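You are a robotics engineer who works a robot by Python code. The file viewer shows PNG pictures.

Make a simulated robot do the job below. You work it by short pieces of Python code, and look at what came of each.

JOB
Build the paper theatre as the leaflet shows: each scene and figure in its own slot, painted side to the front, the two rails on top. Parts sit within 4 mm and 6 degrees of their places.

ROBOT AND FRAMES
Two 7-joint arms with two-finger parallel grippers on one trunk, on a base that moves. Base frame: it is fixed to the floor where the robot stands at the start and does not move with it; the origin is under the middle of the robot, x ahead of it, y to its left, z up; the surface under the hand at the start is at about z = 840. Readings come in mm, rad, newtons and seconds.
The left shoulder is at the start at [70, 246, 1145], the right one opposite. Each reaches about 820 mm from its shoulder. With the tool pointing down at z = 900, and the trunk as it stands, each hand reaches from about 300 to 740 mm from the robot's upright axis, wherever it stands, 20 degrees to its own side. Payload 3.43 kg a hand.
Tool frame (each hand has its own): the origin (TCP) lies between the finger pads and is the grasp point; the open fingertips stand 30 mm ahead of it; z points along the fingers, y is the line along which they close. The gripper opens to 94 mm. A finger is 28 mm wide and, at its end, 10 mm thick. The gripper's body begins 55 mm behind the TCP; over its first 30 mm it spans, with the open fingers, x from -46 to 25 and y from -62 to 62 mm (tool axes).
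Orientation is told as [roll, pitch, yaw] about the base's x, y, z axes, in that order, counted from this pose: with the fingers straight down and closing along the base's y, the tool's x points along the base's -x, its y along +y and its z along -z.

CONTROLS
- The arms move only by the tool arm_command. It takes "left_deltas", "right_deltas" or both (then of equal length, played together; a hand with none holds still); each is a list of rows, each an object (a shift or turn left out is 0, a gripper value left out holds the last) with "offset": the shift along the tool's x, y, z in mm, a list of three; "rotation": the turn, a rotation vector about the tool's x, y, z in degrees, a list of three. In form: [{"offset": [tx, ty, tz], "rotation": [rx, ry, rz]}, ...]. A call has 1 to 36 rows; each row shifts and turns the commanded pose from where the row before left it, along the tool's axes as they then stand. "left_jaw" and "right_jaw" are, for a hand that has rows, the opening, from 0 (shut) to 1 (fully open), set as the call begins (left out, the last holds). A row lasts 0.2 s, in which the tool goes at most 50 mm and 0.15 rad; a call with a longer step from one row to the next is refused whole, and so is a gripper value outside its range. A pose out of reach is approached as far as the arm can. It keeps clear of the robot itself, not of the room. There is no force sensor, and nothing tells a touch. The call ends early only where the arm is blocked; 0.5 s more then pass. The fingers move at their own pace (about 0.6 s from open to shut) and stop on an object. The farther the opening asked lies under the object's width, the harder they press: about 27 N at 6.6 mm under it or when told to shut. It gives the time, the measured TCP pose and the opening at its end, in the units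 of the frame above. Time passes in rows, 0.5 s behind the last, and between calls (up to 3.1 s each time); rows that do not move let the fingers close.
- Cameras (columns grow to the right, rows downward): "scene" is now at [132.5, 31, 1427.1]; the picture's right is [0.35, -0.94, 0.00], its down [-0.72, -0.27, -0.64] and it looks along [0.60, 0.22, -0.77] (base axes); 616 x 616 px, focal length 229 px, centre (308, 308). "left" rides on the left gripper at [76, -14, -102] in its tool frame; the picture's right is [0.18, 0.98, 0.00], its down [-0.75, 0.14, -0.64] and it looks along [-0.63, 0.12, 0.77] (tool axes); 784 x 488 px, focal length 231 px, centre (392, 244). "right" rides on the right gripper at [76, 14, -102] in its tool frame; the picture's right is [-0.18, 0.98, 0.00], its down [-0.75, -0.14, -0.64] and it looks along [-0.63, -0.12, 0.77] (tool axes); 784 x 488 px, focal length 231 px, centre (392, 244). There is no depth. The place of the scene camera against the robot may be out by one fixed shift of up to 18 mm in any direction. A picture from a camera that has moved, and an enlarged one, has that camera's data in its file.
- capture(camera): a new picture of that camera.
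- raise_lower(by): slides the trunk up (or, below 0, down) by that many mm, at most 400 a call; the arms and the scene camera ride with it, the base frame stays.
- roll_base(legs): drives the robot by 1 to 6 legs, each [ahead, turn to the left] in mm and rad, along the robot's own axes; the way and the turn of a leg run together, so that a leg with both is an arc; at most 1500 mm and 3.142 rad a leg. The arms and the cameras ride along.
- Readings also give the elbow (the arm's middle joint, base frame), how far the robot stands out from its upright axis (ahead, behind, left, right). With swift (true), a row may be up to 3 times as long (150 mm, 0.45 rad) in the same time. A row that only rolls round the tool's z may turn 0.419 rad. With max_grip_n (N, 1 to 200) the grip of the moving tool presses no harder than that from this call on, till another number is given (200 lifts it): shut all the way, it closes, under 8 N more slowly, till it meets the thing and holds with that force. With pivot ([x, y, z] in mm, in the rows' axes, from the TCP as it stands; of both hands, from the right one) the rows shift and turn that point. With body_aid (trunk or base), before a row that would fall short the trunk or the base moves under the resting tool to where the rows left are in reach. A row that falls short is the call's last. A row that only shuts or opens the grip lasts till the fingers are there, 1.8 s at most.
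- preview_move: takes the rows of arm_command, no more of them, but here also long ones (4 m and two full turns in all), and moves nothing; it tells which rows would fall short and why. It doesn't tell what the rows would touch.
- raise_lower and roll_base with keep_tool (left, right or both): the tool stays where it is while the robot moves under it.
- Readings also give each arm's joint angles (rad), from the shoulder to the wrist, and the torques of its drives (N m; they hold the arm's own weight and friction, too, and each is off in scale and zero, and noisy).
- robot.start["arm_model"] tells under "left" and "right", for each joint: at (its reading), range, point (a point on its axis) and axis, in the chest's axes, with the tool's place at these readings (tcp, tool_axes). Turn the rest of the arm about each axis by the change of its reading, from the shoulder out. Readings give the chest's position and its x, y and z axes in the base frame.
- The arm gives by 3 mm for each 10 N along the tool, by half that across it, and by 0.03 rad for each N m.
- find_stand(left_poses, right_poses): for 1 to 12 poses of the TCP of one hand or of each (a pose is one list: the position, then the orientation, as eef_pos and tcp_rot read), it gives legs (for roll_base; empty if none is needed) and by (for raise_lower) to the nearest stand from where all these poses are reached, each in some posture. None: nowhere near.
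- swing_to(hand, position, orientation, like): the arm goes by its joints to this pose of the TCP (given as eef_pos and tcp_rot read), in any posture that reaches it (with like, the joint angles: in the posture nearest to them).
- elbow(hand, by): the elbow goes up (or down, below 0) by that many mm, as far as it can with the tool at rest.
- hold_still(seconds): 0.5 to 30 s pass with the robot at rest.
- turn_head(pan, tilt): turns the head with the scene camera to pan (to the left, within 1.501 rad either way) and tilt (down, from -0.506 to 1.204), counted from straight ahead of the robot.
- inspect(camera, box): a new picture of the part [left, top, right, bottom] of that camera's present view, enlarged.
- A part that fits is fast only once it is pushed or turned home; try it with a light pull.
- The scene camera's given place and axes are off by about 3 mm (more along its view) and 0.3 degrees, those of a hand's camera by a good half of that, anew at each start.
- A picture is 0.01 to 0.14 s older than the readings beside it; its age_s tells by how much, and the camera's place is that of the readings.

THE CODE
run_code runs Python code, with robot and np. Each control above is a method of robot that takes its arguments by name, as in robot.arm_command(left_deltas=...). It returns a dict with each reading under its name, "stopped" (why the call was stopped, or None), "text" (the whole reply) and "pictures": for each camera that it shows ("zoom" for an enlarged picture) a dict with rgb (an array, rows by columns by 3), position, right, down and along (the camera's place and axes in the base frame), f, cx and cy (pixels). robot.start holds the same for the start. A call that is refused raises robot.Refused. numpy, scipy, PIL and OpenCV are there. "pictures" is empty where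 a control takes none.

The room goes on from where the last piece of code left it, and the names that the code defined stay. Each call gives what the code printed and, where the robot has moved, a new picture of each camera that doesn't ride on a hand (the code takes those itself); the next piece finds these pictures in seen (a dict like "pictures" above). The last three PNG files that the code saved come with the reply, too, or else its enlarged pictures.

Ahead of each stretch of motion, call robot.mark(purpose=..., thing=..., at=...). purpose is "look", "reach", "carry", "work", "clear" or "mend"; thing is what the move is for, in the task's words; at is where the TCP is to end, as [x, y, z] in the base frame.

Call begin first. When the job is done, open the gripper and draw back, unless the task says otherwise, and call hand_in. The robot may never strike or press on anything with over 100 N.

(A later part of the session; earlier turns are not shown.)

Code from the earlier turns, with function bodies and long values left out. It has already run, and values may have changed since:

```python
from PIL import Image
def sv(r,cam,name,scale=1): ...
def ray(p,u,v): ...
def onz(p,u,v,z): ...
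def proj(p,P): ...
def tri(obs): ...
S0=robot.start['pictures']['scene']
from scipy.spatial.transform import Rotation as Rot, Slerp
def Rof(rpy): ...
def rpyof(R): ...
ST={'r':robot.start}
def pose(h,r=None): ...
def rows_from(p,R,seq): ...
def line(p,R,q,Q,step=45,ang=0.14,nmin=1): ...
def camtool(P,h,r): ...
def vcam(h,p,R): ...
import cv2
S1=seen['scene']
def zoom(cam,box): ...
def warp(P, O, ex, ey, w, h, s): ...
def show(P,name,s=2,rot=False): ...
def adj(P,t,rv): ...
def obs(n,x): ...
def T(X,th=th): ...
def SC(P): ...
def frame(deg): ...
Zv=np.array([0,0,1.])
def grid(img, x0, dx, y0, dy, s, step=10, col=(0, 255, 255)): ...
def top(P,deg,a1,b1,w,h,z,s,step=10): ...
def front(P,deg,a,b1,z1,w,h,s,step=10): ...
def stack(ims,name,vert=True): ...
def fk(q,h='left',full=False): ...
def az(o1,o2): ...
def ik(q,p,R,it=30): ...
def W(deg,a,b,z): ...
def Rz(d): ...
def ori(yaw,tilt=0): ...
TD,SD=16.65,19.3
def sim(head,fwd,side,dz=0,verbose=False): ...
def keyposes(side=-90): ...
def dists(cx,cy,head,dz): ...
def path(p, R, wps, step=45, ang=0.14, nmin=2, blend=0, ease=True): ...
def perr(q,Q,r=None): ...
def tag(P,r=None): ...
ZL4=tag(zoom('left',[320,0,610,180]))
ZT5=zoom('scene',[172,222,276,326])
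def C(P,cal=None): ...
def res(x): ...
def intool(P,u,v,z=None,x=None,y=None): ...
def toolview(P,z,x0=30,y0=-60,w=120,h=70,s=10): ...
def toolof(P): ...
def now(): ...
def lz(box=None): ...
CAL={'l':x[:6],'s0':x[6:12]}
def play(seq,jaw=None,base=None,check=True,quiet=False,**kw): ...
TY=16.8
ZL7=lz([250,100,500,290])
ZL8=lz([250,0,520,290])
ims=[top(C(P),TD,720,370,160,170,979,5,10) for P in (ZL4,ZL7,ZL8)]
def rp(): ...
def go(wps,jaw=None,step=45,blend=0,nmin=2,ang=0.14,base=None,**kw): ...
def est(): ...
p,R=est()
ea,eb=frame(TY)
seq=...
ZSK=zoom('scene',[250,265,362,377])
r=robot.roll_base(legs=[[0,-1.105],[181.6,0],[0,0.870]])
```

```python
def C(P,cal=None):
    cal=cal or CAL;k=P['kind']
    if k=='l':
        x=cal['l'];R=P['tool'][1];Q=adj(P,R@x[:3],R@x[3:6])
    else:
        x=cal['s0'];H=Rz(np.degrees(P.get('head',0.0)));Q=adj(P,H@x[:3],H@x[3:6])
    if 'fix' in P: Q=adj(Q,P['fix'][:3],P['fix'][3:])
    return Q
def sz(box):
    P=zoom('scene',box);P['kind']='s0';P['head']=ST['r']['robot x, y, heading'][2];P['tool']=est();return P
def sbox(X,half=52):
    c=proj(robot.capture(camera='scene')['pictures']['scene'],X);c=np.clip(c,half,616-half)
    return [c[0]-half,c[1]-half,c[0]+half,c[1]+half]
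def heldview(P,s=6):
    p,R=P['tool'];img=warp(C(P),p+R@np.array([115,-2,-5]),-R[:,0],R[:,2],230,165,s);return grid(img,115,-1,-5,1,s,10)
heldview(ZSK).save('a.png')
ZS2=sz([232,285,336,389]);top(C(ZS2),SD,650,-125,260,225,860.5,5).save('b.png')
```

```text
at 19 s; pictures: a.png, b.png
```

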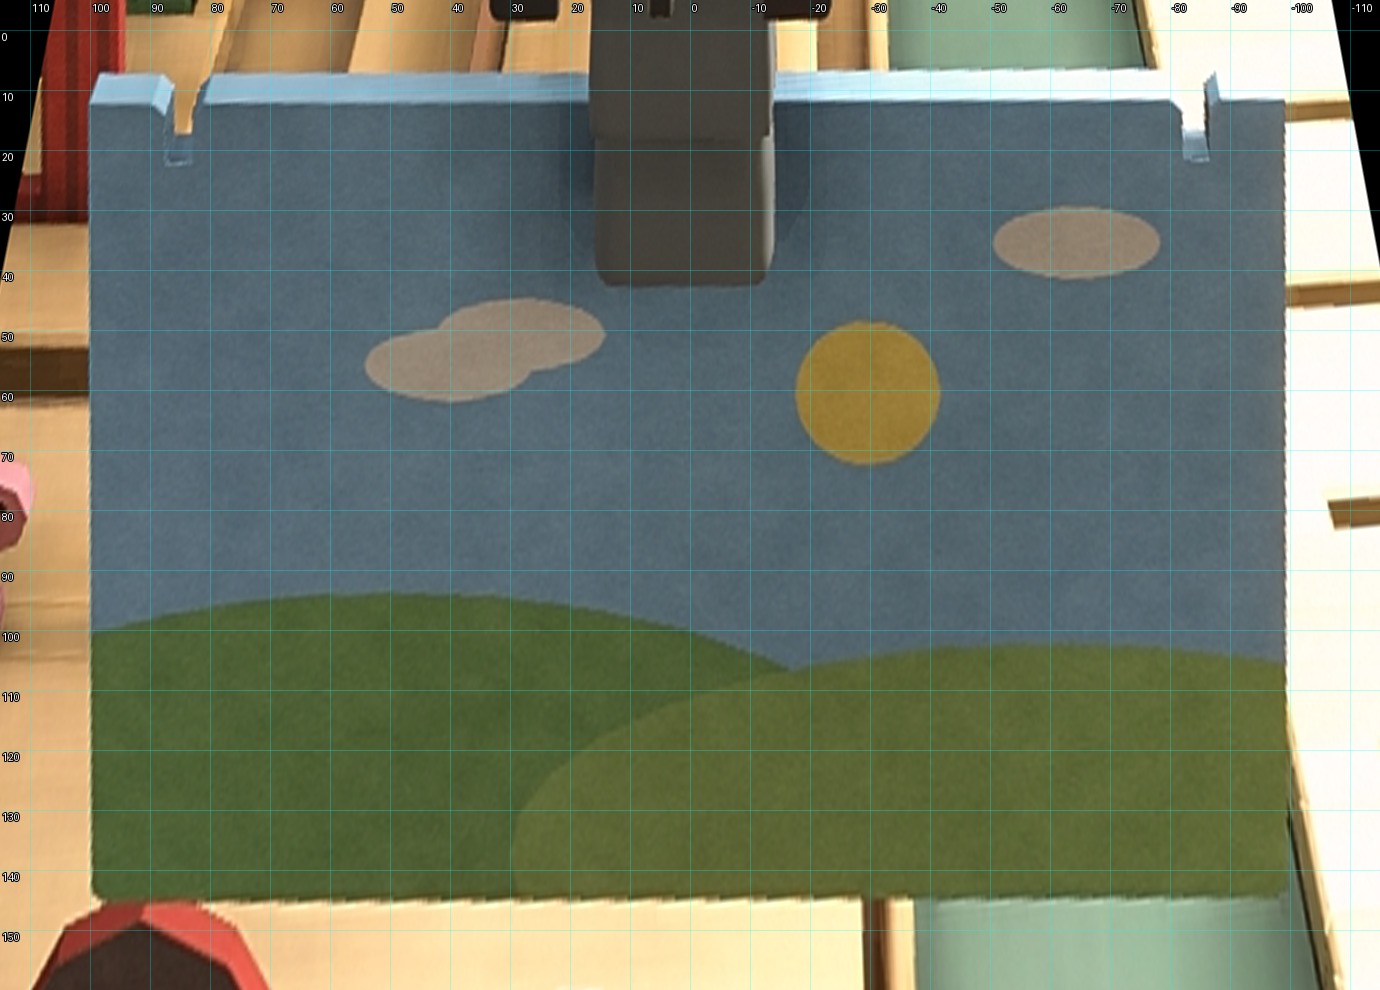

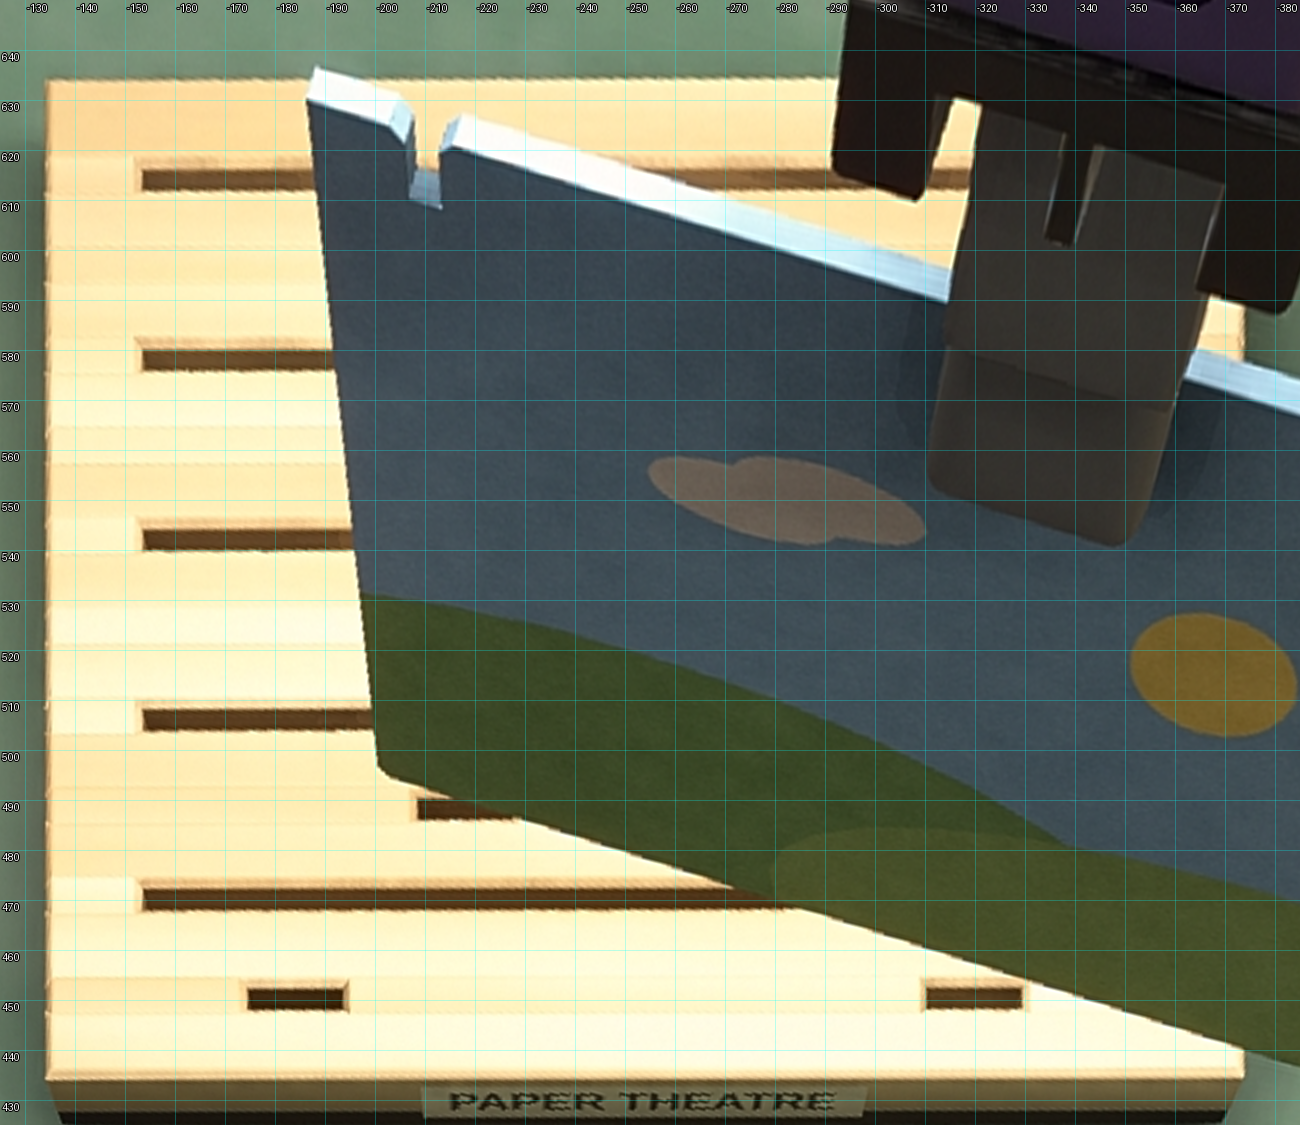

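```python
robot.mark(purpose='carry',thing='sky scene',at=list(map(float,W(SD,616,-254,993))))
r=go([(W(SD,616,-254,1020),ori(SD-90))])
LA=lz();LB=lz([240,0,480,150]);LC=lz([230,120,470,270])
SA=sz(sbox(W(SD,600,-254,900),56))
show(LA,'a.png',2);show(SA,'b.png',2)
```

```text
rows 6 stop None err(a,b,z) [ 1.07 -0.21  0.37] [-0.17 -0.13  0.17] (at reply [ 0.73  0.74 -0.4 ] ) gap 3.5 
   q [ 2.58  0.36  0.21  1.64 -0.16 -1.2  -0.37] tq [17.64 -1.45  2.85 -5.28  0.05 -0.09  0.06] elbow [403.2, 102.5, 1361.3] t 20.5
at 21 s; pictures: scene, a.png, b.png
```

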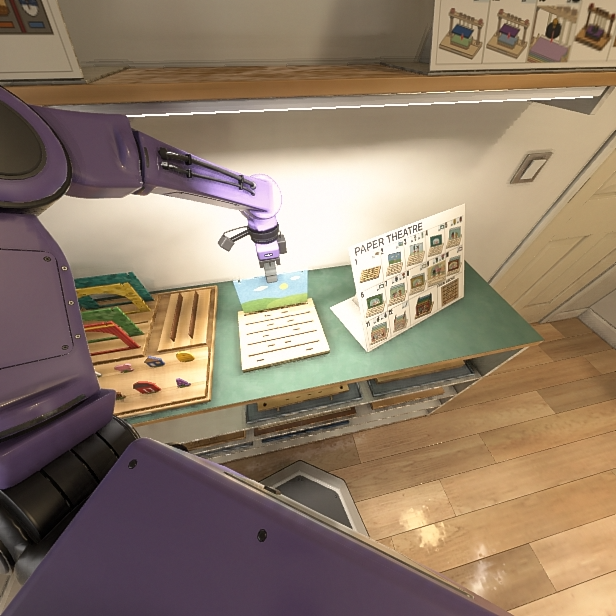

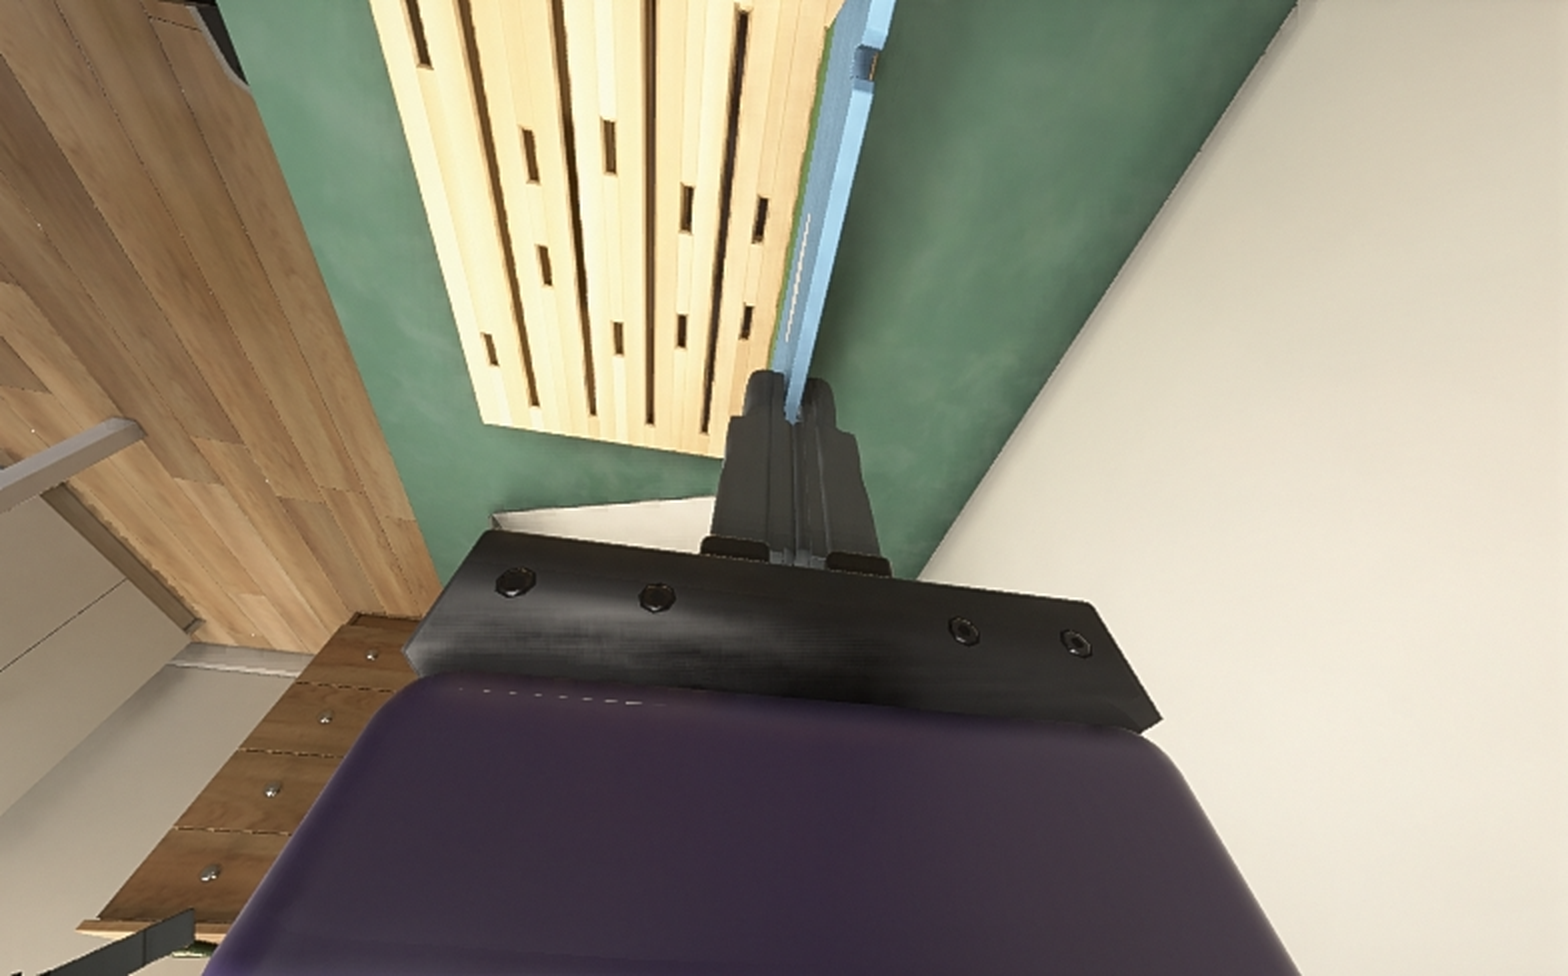

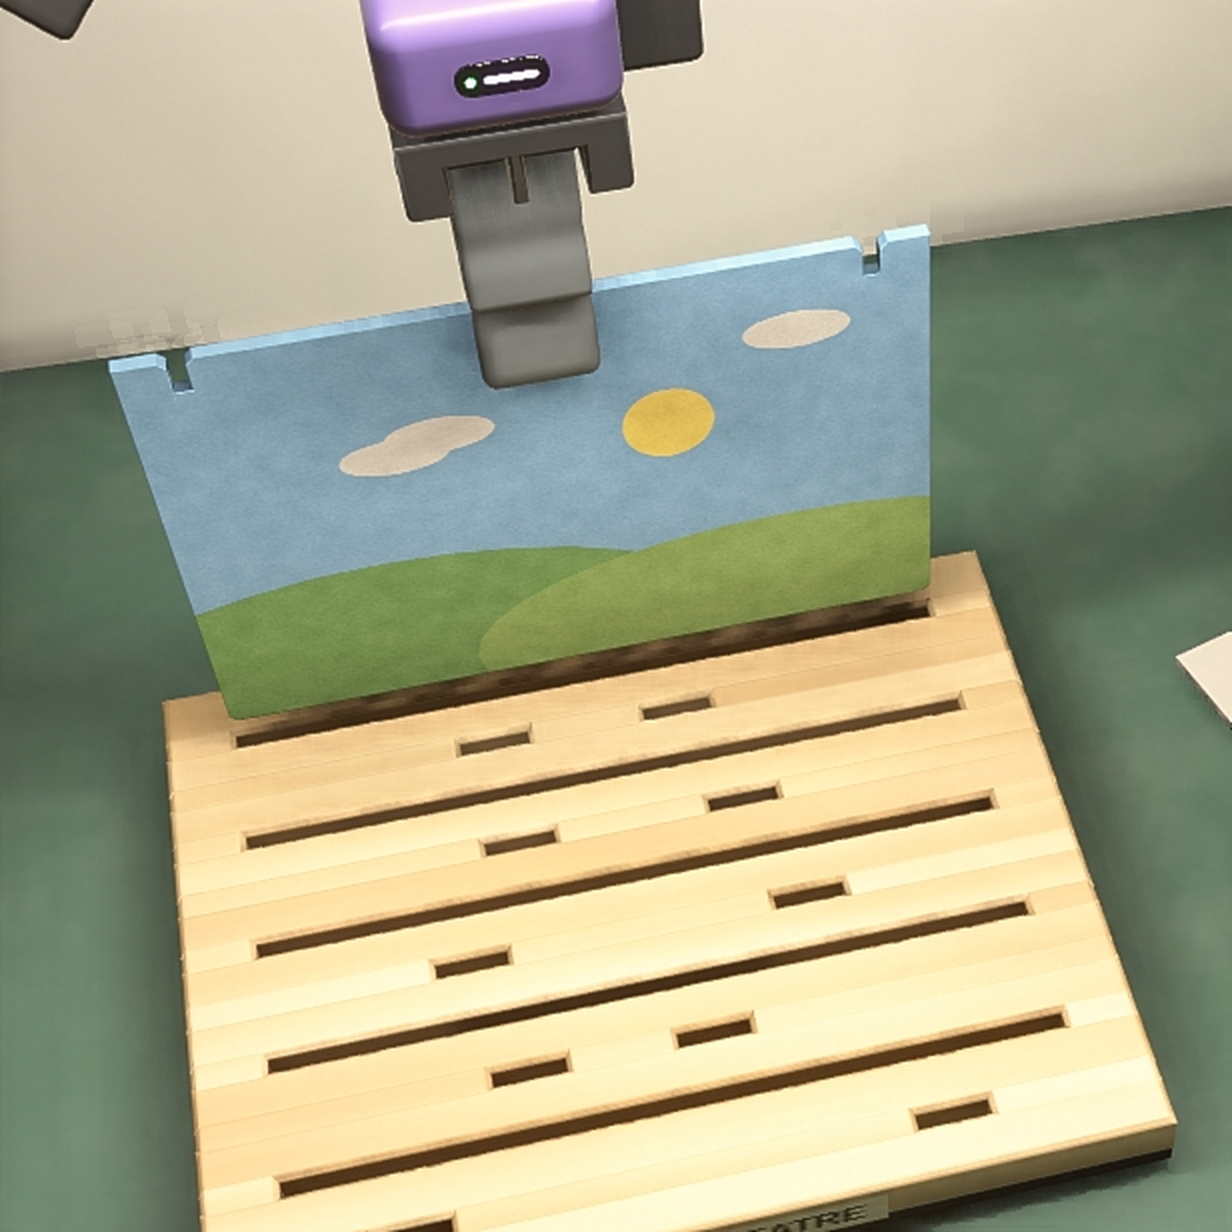

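```python
def mosaic(Ps,deg,a1,b1,w,h,z,s,step=10):
    ea,eb=frame(deg);out=None
    for P in Ps:
        img=warp(C(P),ea*a1+eb*b1+Zv*z,-eb,-ea,w,h,s)
        if out is None: out=img
        else:
            m=cv2.dilate((out.sum(2)==0).astype('u1'),np.ones((9,9)))>0;m&=img.sum(2)>0;out[m]=img[m]
    return grid(out,b1,-1,a1,-1,s,step)
mosaic([LB,LC],SD,650,-125,260,225,860.5,6).save('a.png')
mosaic([SA],SD,650,-125,260,225,860.5,6).save('b.png')
print(T(LB['tool'][0],np.radians(SD)),T(rp()[0],np.radians(SD)),np.degrees(rpyof(LB['tool'][1])),np.degrees(rpyof(rp()[1])))
```

```text
[ 617.06 -254.23 1020.37] [ 616.75 -253.28 1019.6 ] [  0.12  -0.17 -70.53] [  0.    -0.06 -70.59]
at 21 s; pictures: a.png, b.png
```

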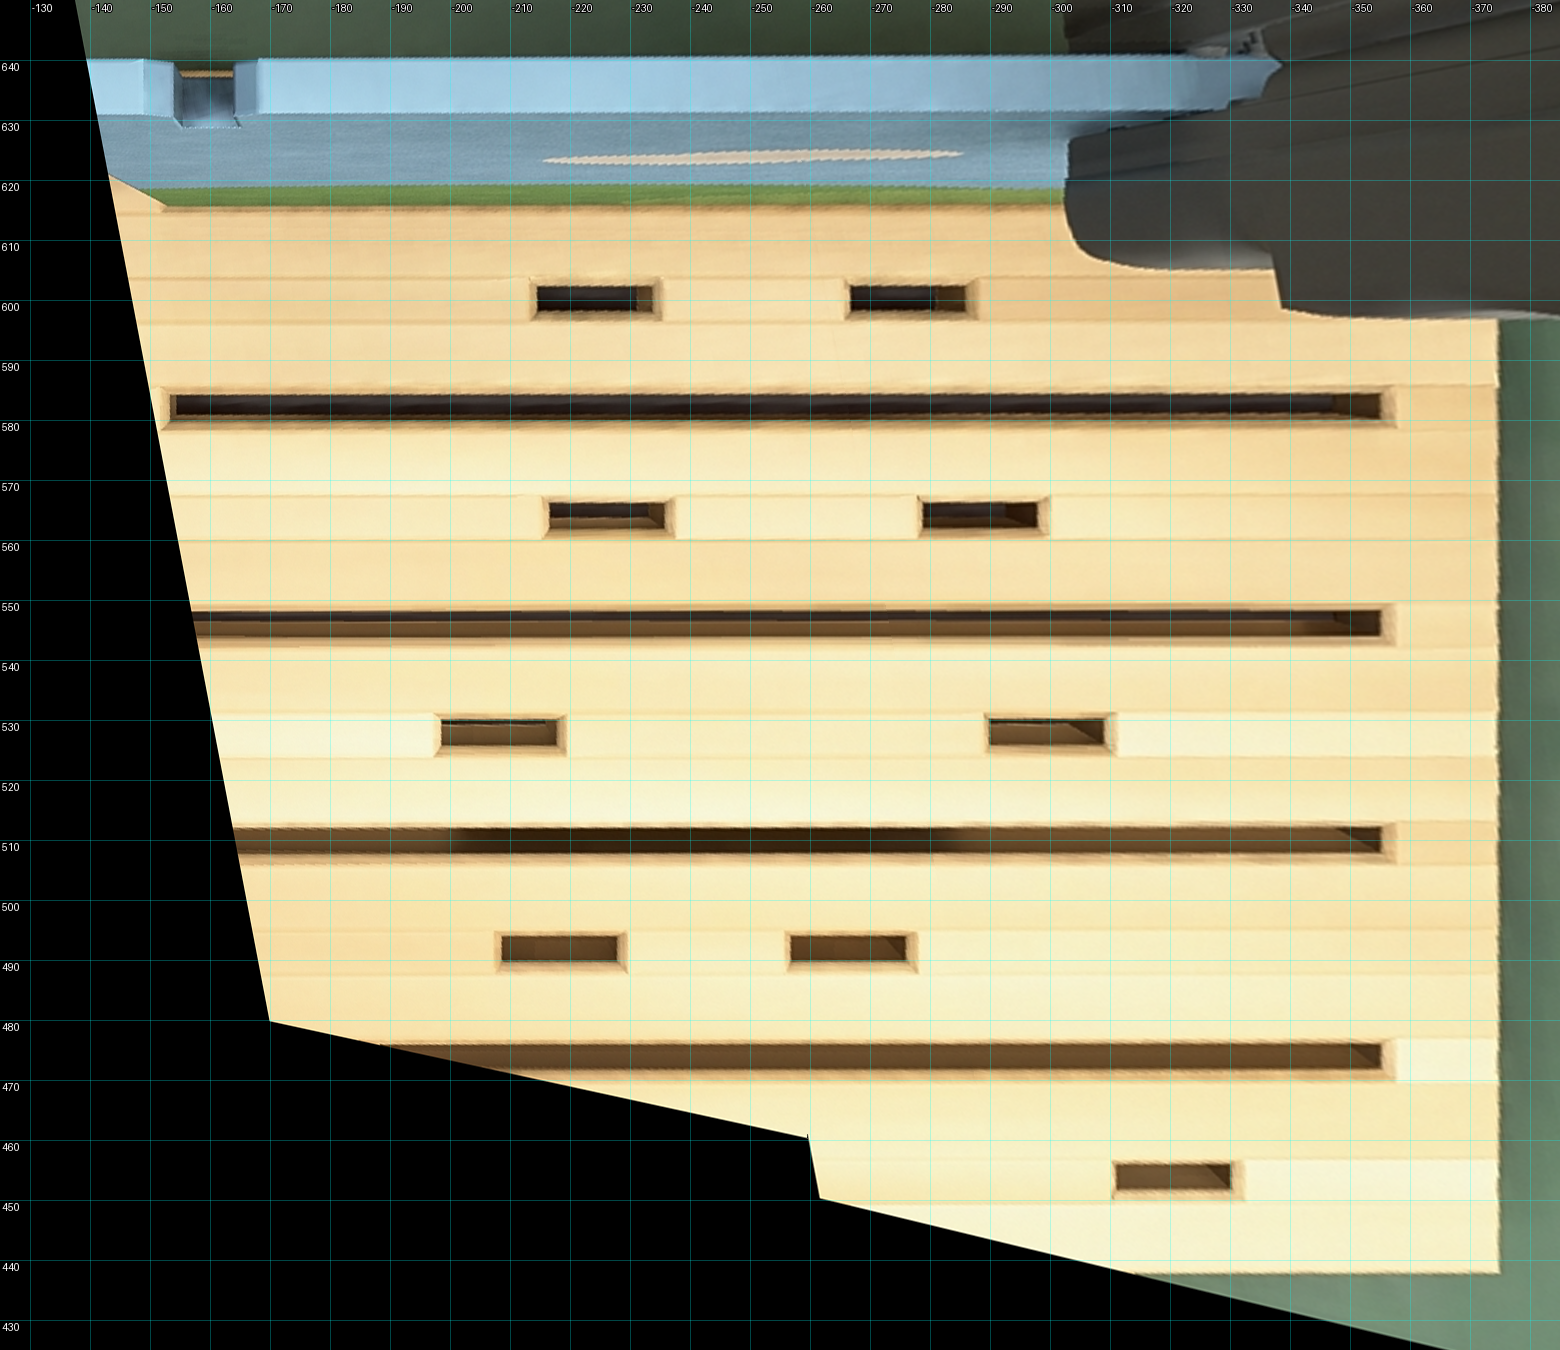

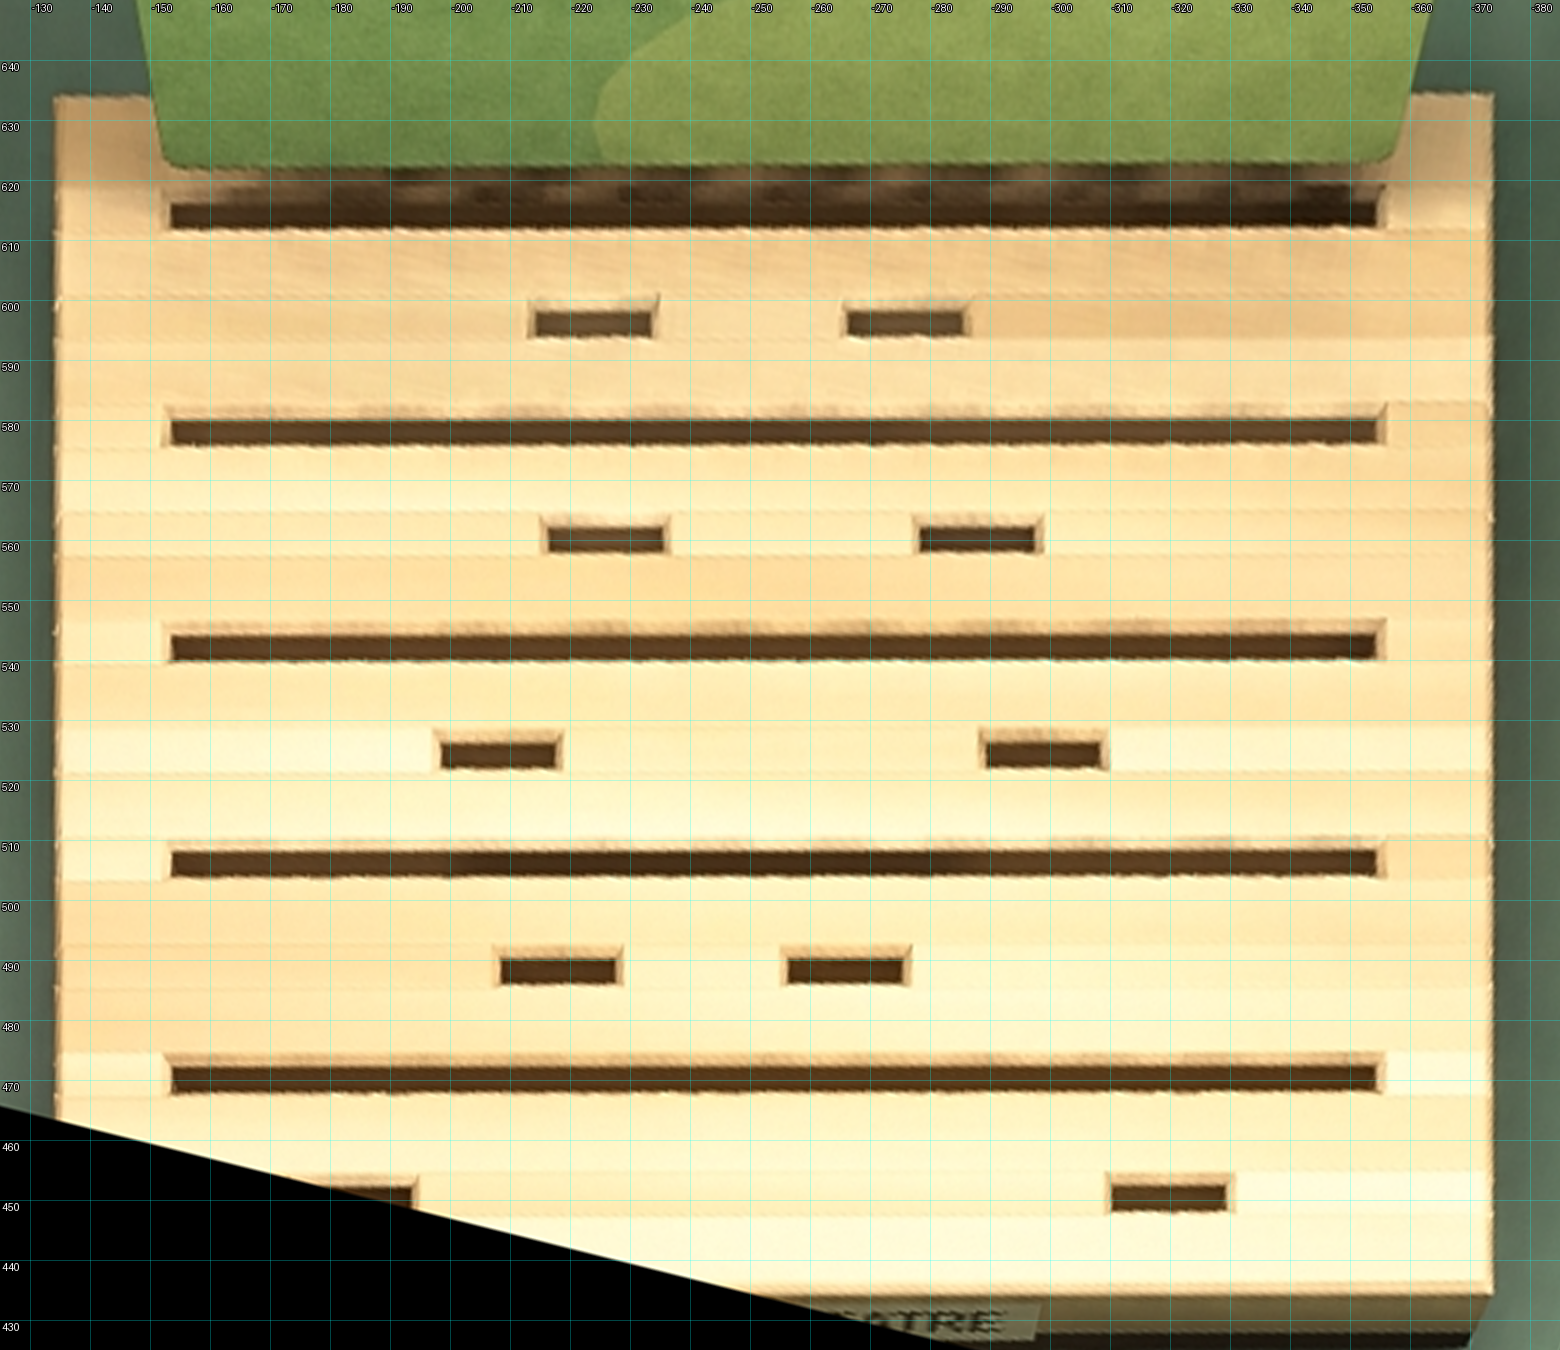

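```python
def rel(steps,deg=SD,jaw=None,**kw):
    # relative moves (da,db,dz[,dyaw]) each one row
    p,R=est();ea,eb=frame(deg);seq=[];q=p.copy();Q=R
    for s in steps:
        q=q+ea*s[0]+eb*s[1]+Zv*s[2]
        if len(s)>3: Q=Rz(s[3])@Q
        seq.append((q.copy(),Q))
    return play(seq,jaw=jaw,base=(p,R),**kw)
r=rel([(1.3,-0.6,-5),(0,0,-5),(0,0,-4),(0,0,-4)])
LB=lz([240,0,480,150]);SA=sz(sbox(W(SD,600,-254,900),56))
mosaic([LB],SD,650,-125,200,90,862,7).save('a.png');show(SA,'b.png',1.5)
```

```text
rows 4 stop None err(a,b,z) [-0.81  0.1   2.1 ] [-0.27 -0.13 -0.07] (at reply [-1.76 -0.13  2.32] ) gap 3.5 
   q [ 2.54  0.35  0.21  1.65 -0.18 -1.15 -0.39] tq [14.47 -1.66  3.38 -3.51  0.3   0.76  0.06] elbow [410.9, 100.5, 1353.8] t 21.7
at 22 s; pictures: scene, a.png, b.png
```

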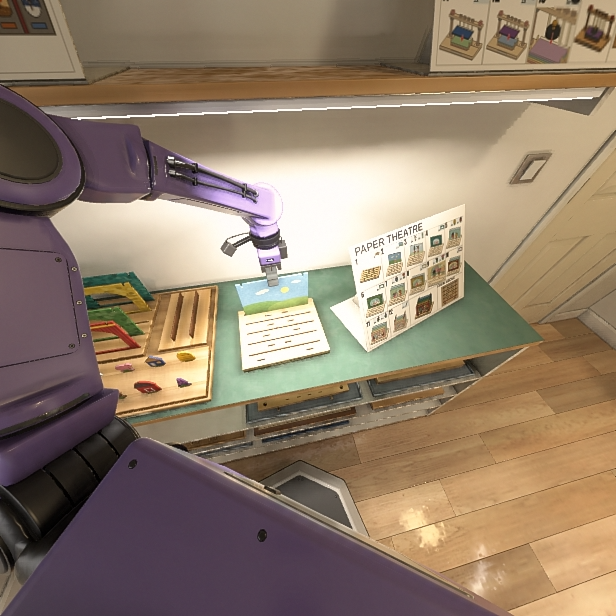

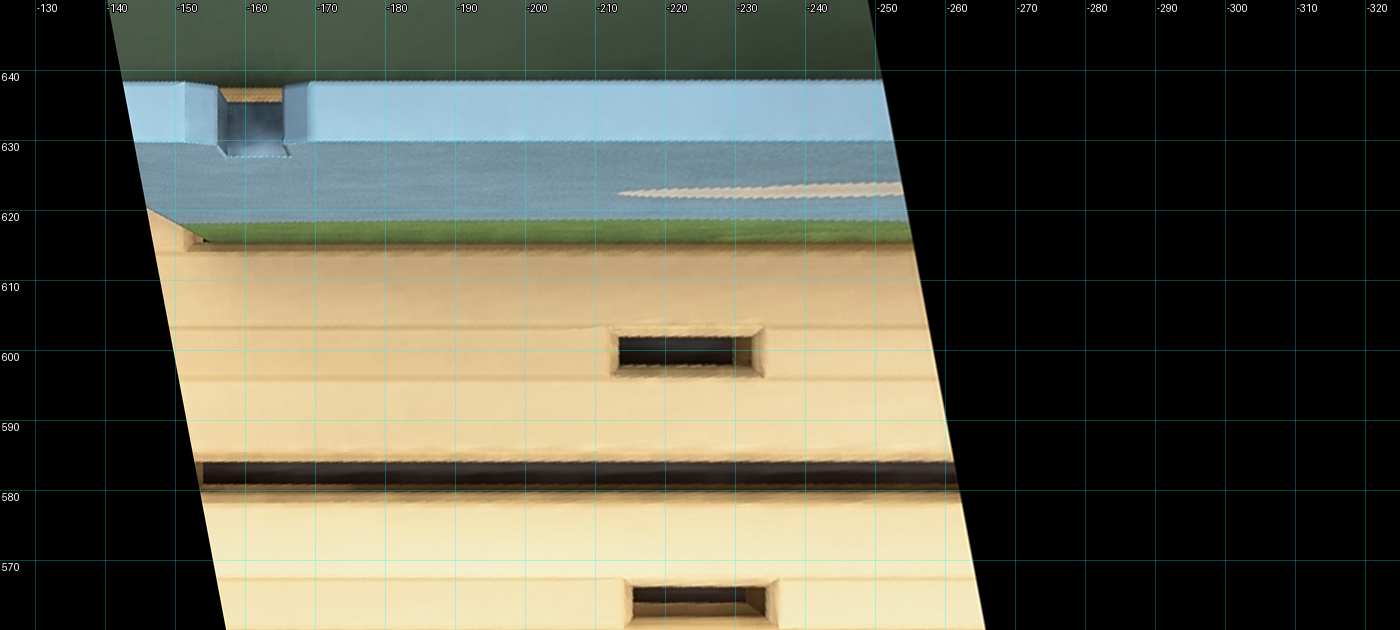

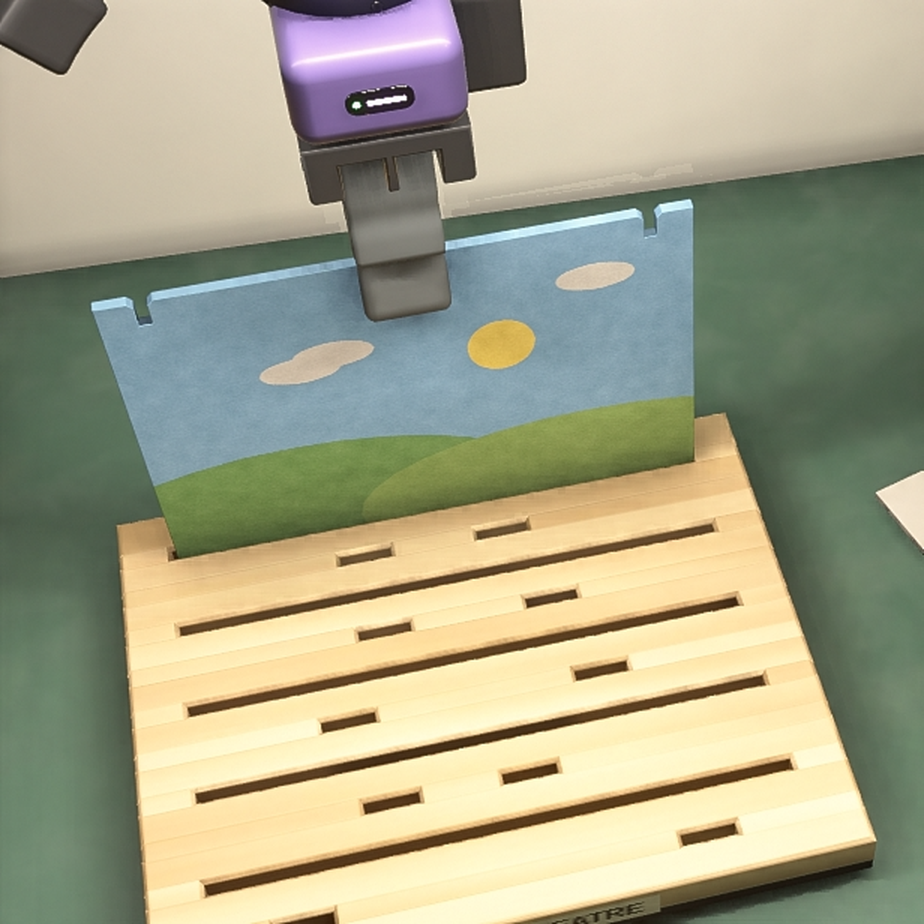

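```python
def wrench(dt,r=None):
    r=r or ST['r'];q=np.array(r['left_joint angles']);p0,R_,P,Ax=fk(q,full=True)
    J=np.vstack([np.cross(Ax,p0-P).T/1000,Ax.T])
    sig=np.array([.5,.4,.3,.25,.12,.1,.1])
    w=np.linalg.lstsq(np.vstack([-J.T/sig[:,None],np.diag([1/10]*3+[1/1.5]*3)]),np.r_[np.array(dt)/sig,np.zeros(6)],rcond=None)[0]
    M=Rz(-SD)@np.array(r['chest axes']).T
    return M@w[:3],M@w[3:]
print(wrench(np.array([14.47,-1.66,3.38,-3.51,0.3,0.76,0.06])-[17.64,-1.45,2.85,-5.28,0.05,-0.09,0.06]))
E1=sz(sbox(W(SD,612,-158,862),12));E2=sz(sbox(W(SD,612,-350,862),12))
stack([Image.fromarray(E1['rgb']),Image.fromarray(E2['rgb'])],'a.png',vert=False)
front(C(SA),SD,613.3,-140,1010,230,160,6).save('b.png')
E3=lz([390,0,450,40]);show(E3,'c.png',1)
```

```text
(array([1.35, 3.06, 8.39]), array([0.35, 0.61, 0.01]))
at 22 s; pictures: a.png, b.png, c.png
```

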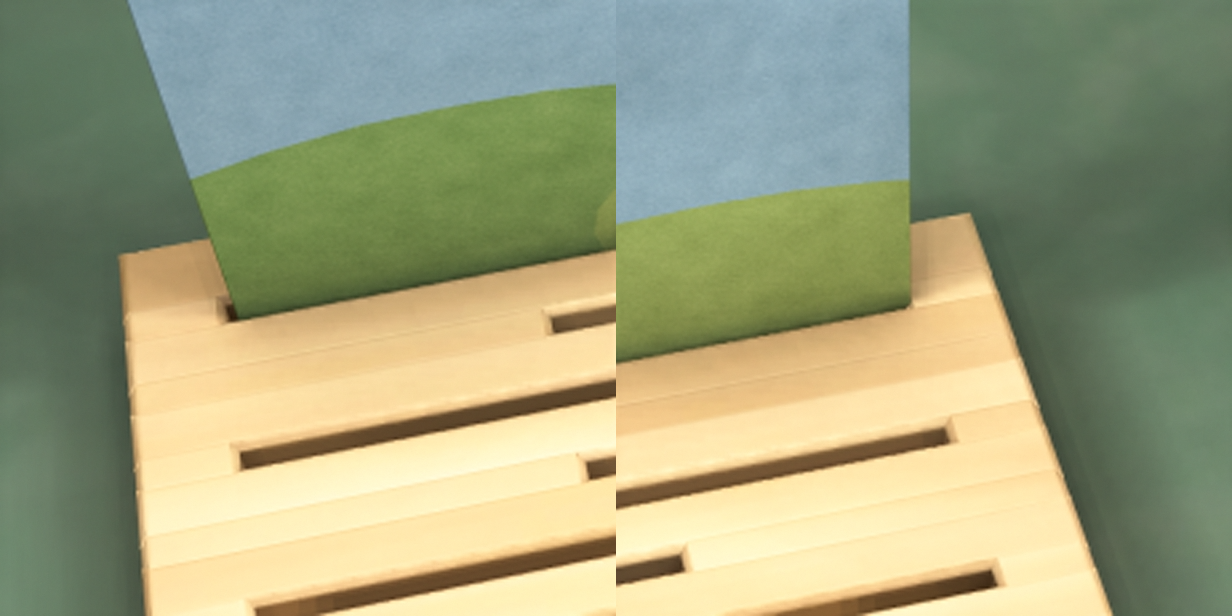

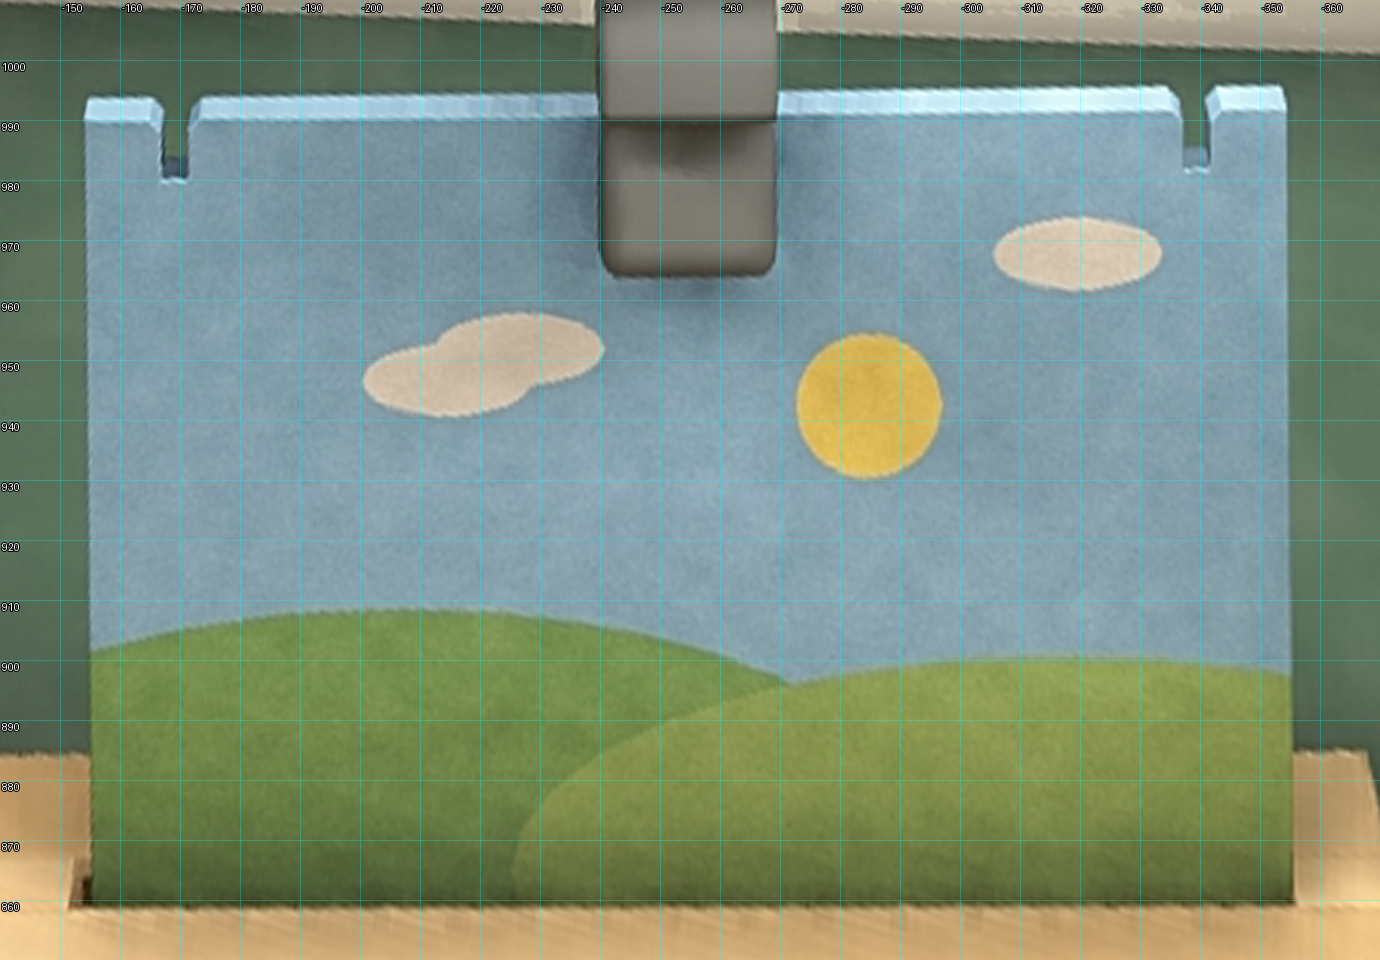

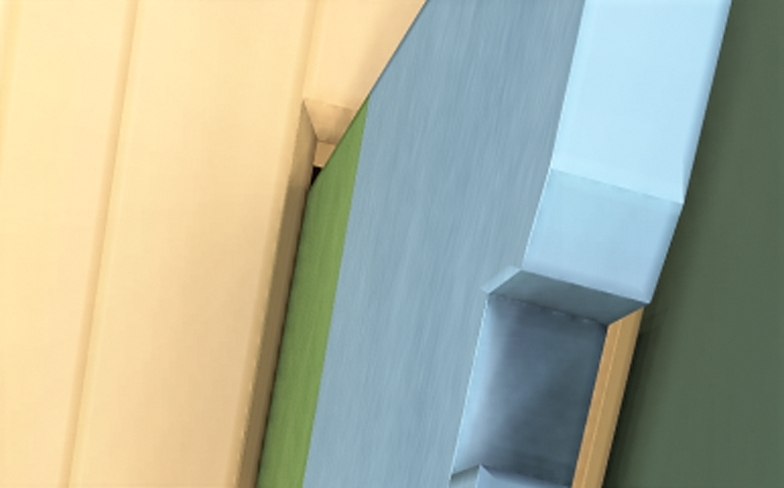

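```python
r=rel([(0.6,1.3,0),(0,0,0)])
SA=sz(sbox(W(SD,600,-254,900),56))
front(C(SA),SD,613.3,-140,1010,230,160,6).save('b.png')
E3=lz([390,0,450,40]);show(E3,'c.png',1)
```

```text
rows 2 stop None err(a,b,z) [ 0.7  -2.17 -0.84] [-0.13 -0.08 -0.03] (at reply [-0.92 -1.05 -0.19] ) gap 3.5 
   q [ 2.55  0.36  0.21  1.65 -0.18 -1.15 -0.39] tq [14.83 -1.88  2.83 -3.68  0.15  0.58  0.07] elbow [406.8, 104.7, 1355.7] t 22.2
at 22 s; pictures: scene, b.png, c.png
```

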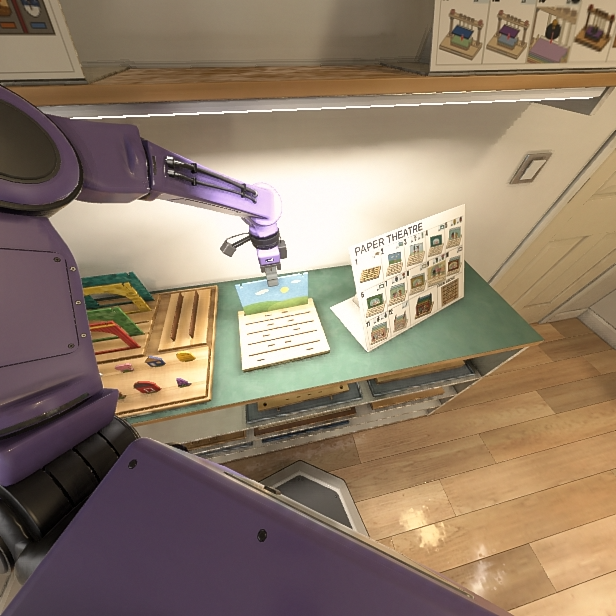

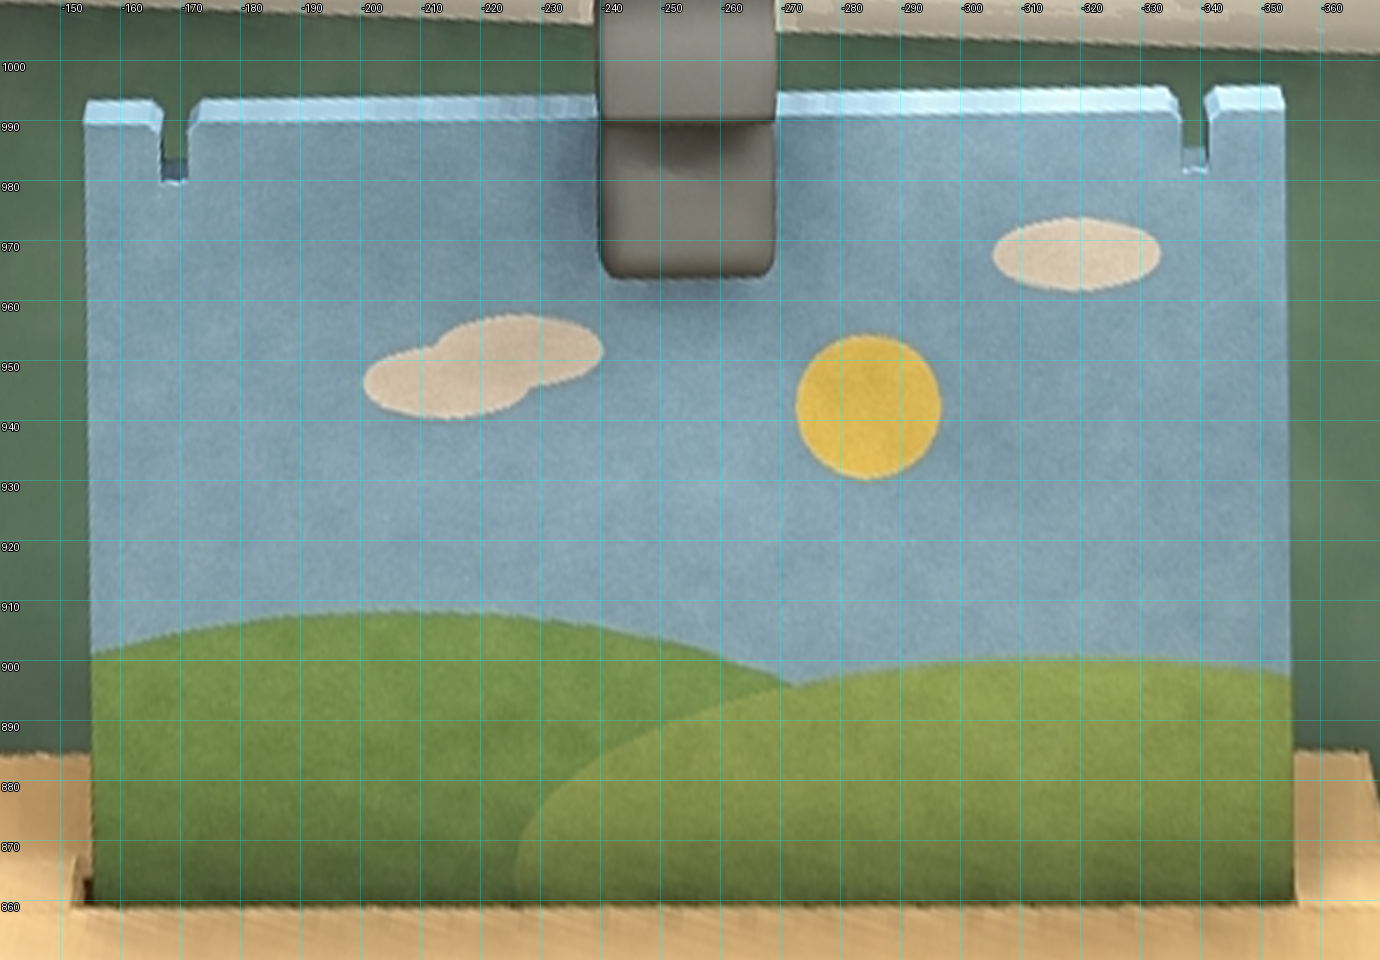

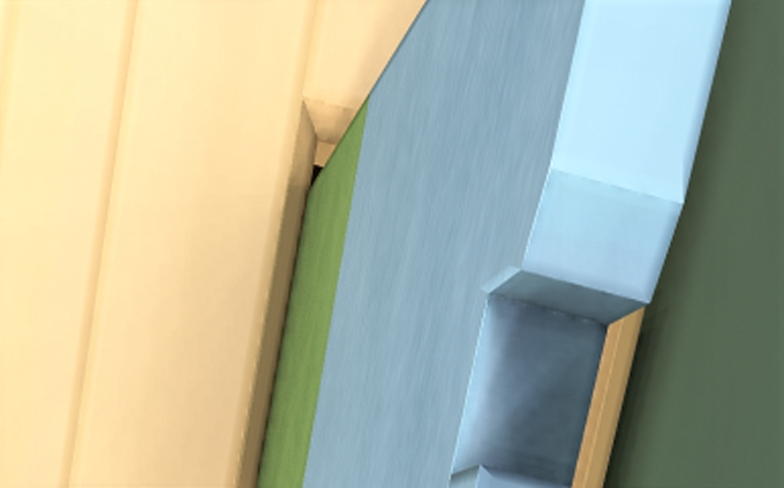

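```python
def rel(steps,deg=SD,jaw=None,piv=0,**kw):
    # rows of (da,db,dz[,ra,rb,rz in degrees]); turns go about the point piv mm under the TCP
    p,R=est();ea,eb=frame(deg);seq=[];c=p-Zv*piv;off=Zv*piv;Q=R
    for s in steps:
        c=c+ea*s[0]+eb*s[1]+Zv*s[2]
        if len(s)>3:
            M=Rot.from_rotvec(ea*s[3]+eb*s[4]+Zv*s[5],degrees=True).as_matrix();Q=M@Q;off=M@off
        seq.append((c+off,Q))
    return play(seq,jaw=jaw,base=(p,R),**kw)
robot.mark(purpose='mend',thing='sky scene',at=list(map(float,W(SD,618,-254,993))))
r=rel([(0,0.1,2.5,0.12,0,0)])
SA=sz(sbox(W(SD,600,-254,900),56))
front(C(SA),SD,613.3,-140,1010,230,160,6).save('b.png')
E3=lz([390,0,450,40]);show(E3,'c.png',1)
```

```text
rows 1 stop None err(a,b,z) [ 1.38 -0.4  -3.78] [ 0.08  0.21 -0.01] (at reply [ 0.68  0.82 -2.48] ) gap 3.5 
   q [ 2.54  0.36  0.21  1.64 -0.17 -1.16 -0.39] tq [15.75 -2.22  3.01 -4.58  0.1   0.35  0.19] elbow [406.8, 104.7, 1355.7] t 22.7
at 23 s; pictures: scene, b.png, c.png
```

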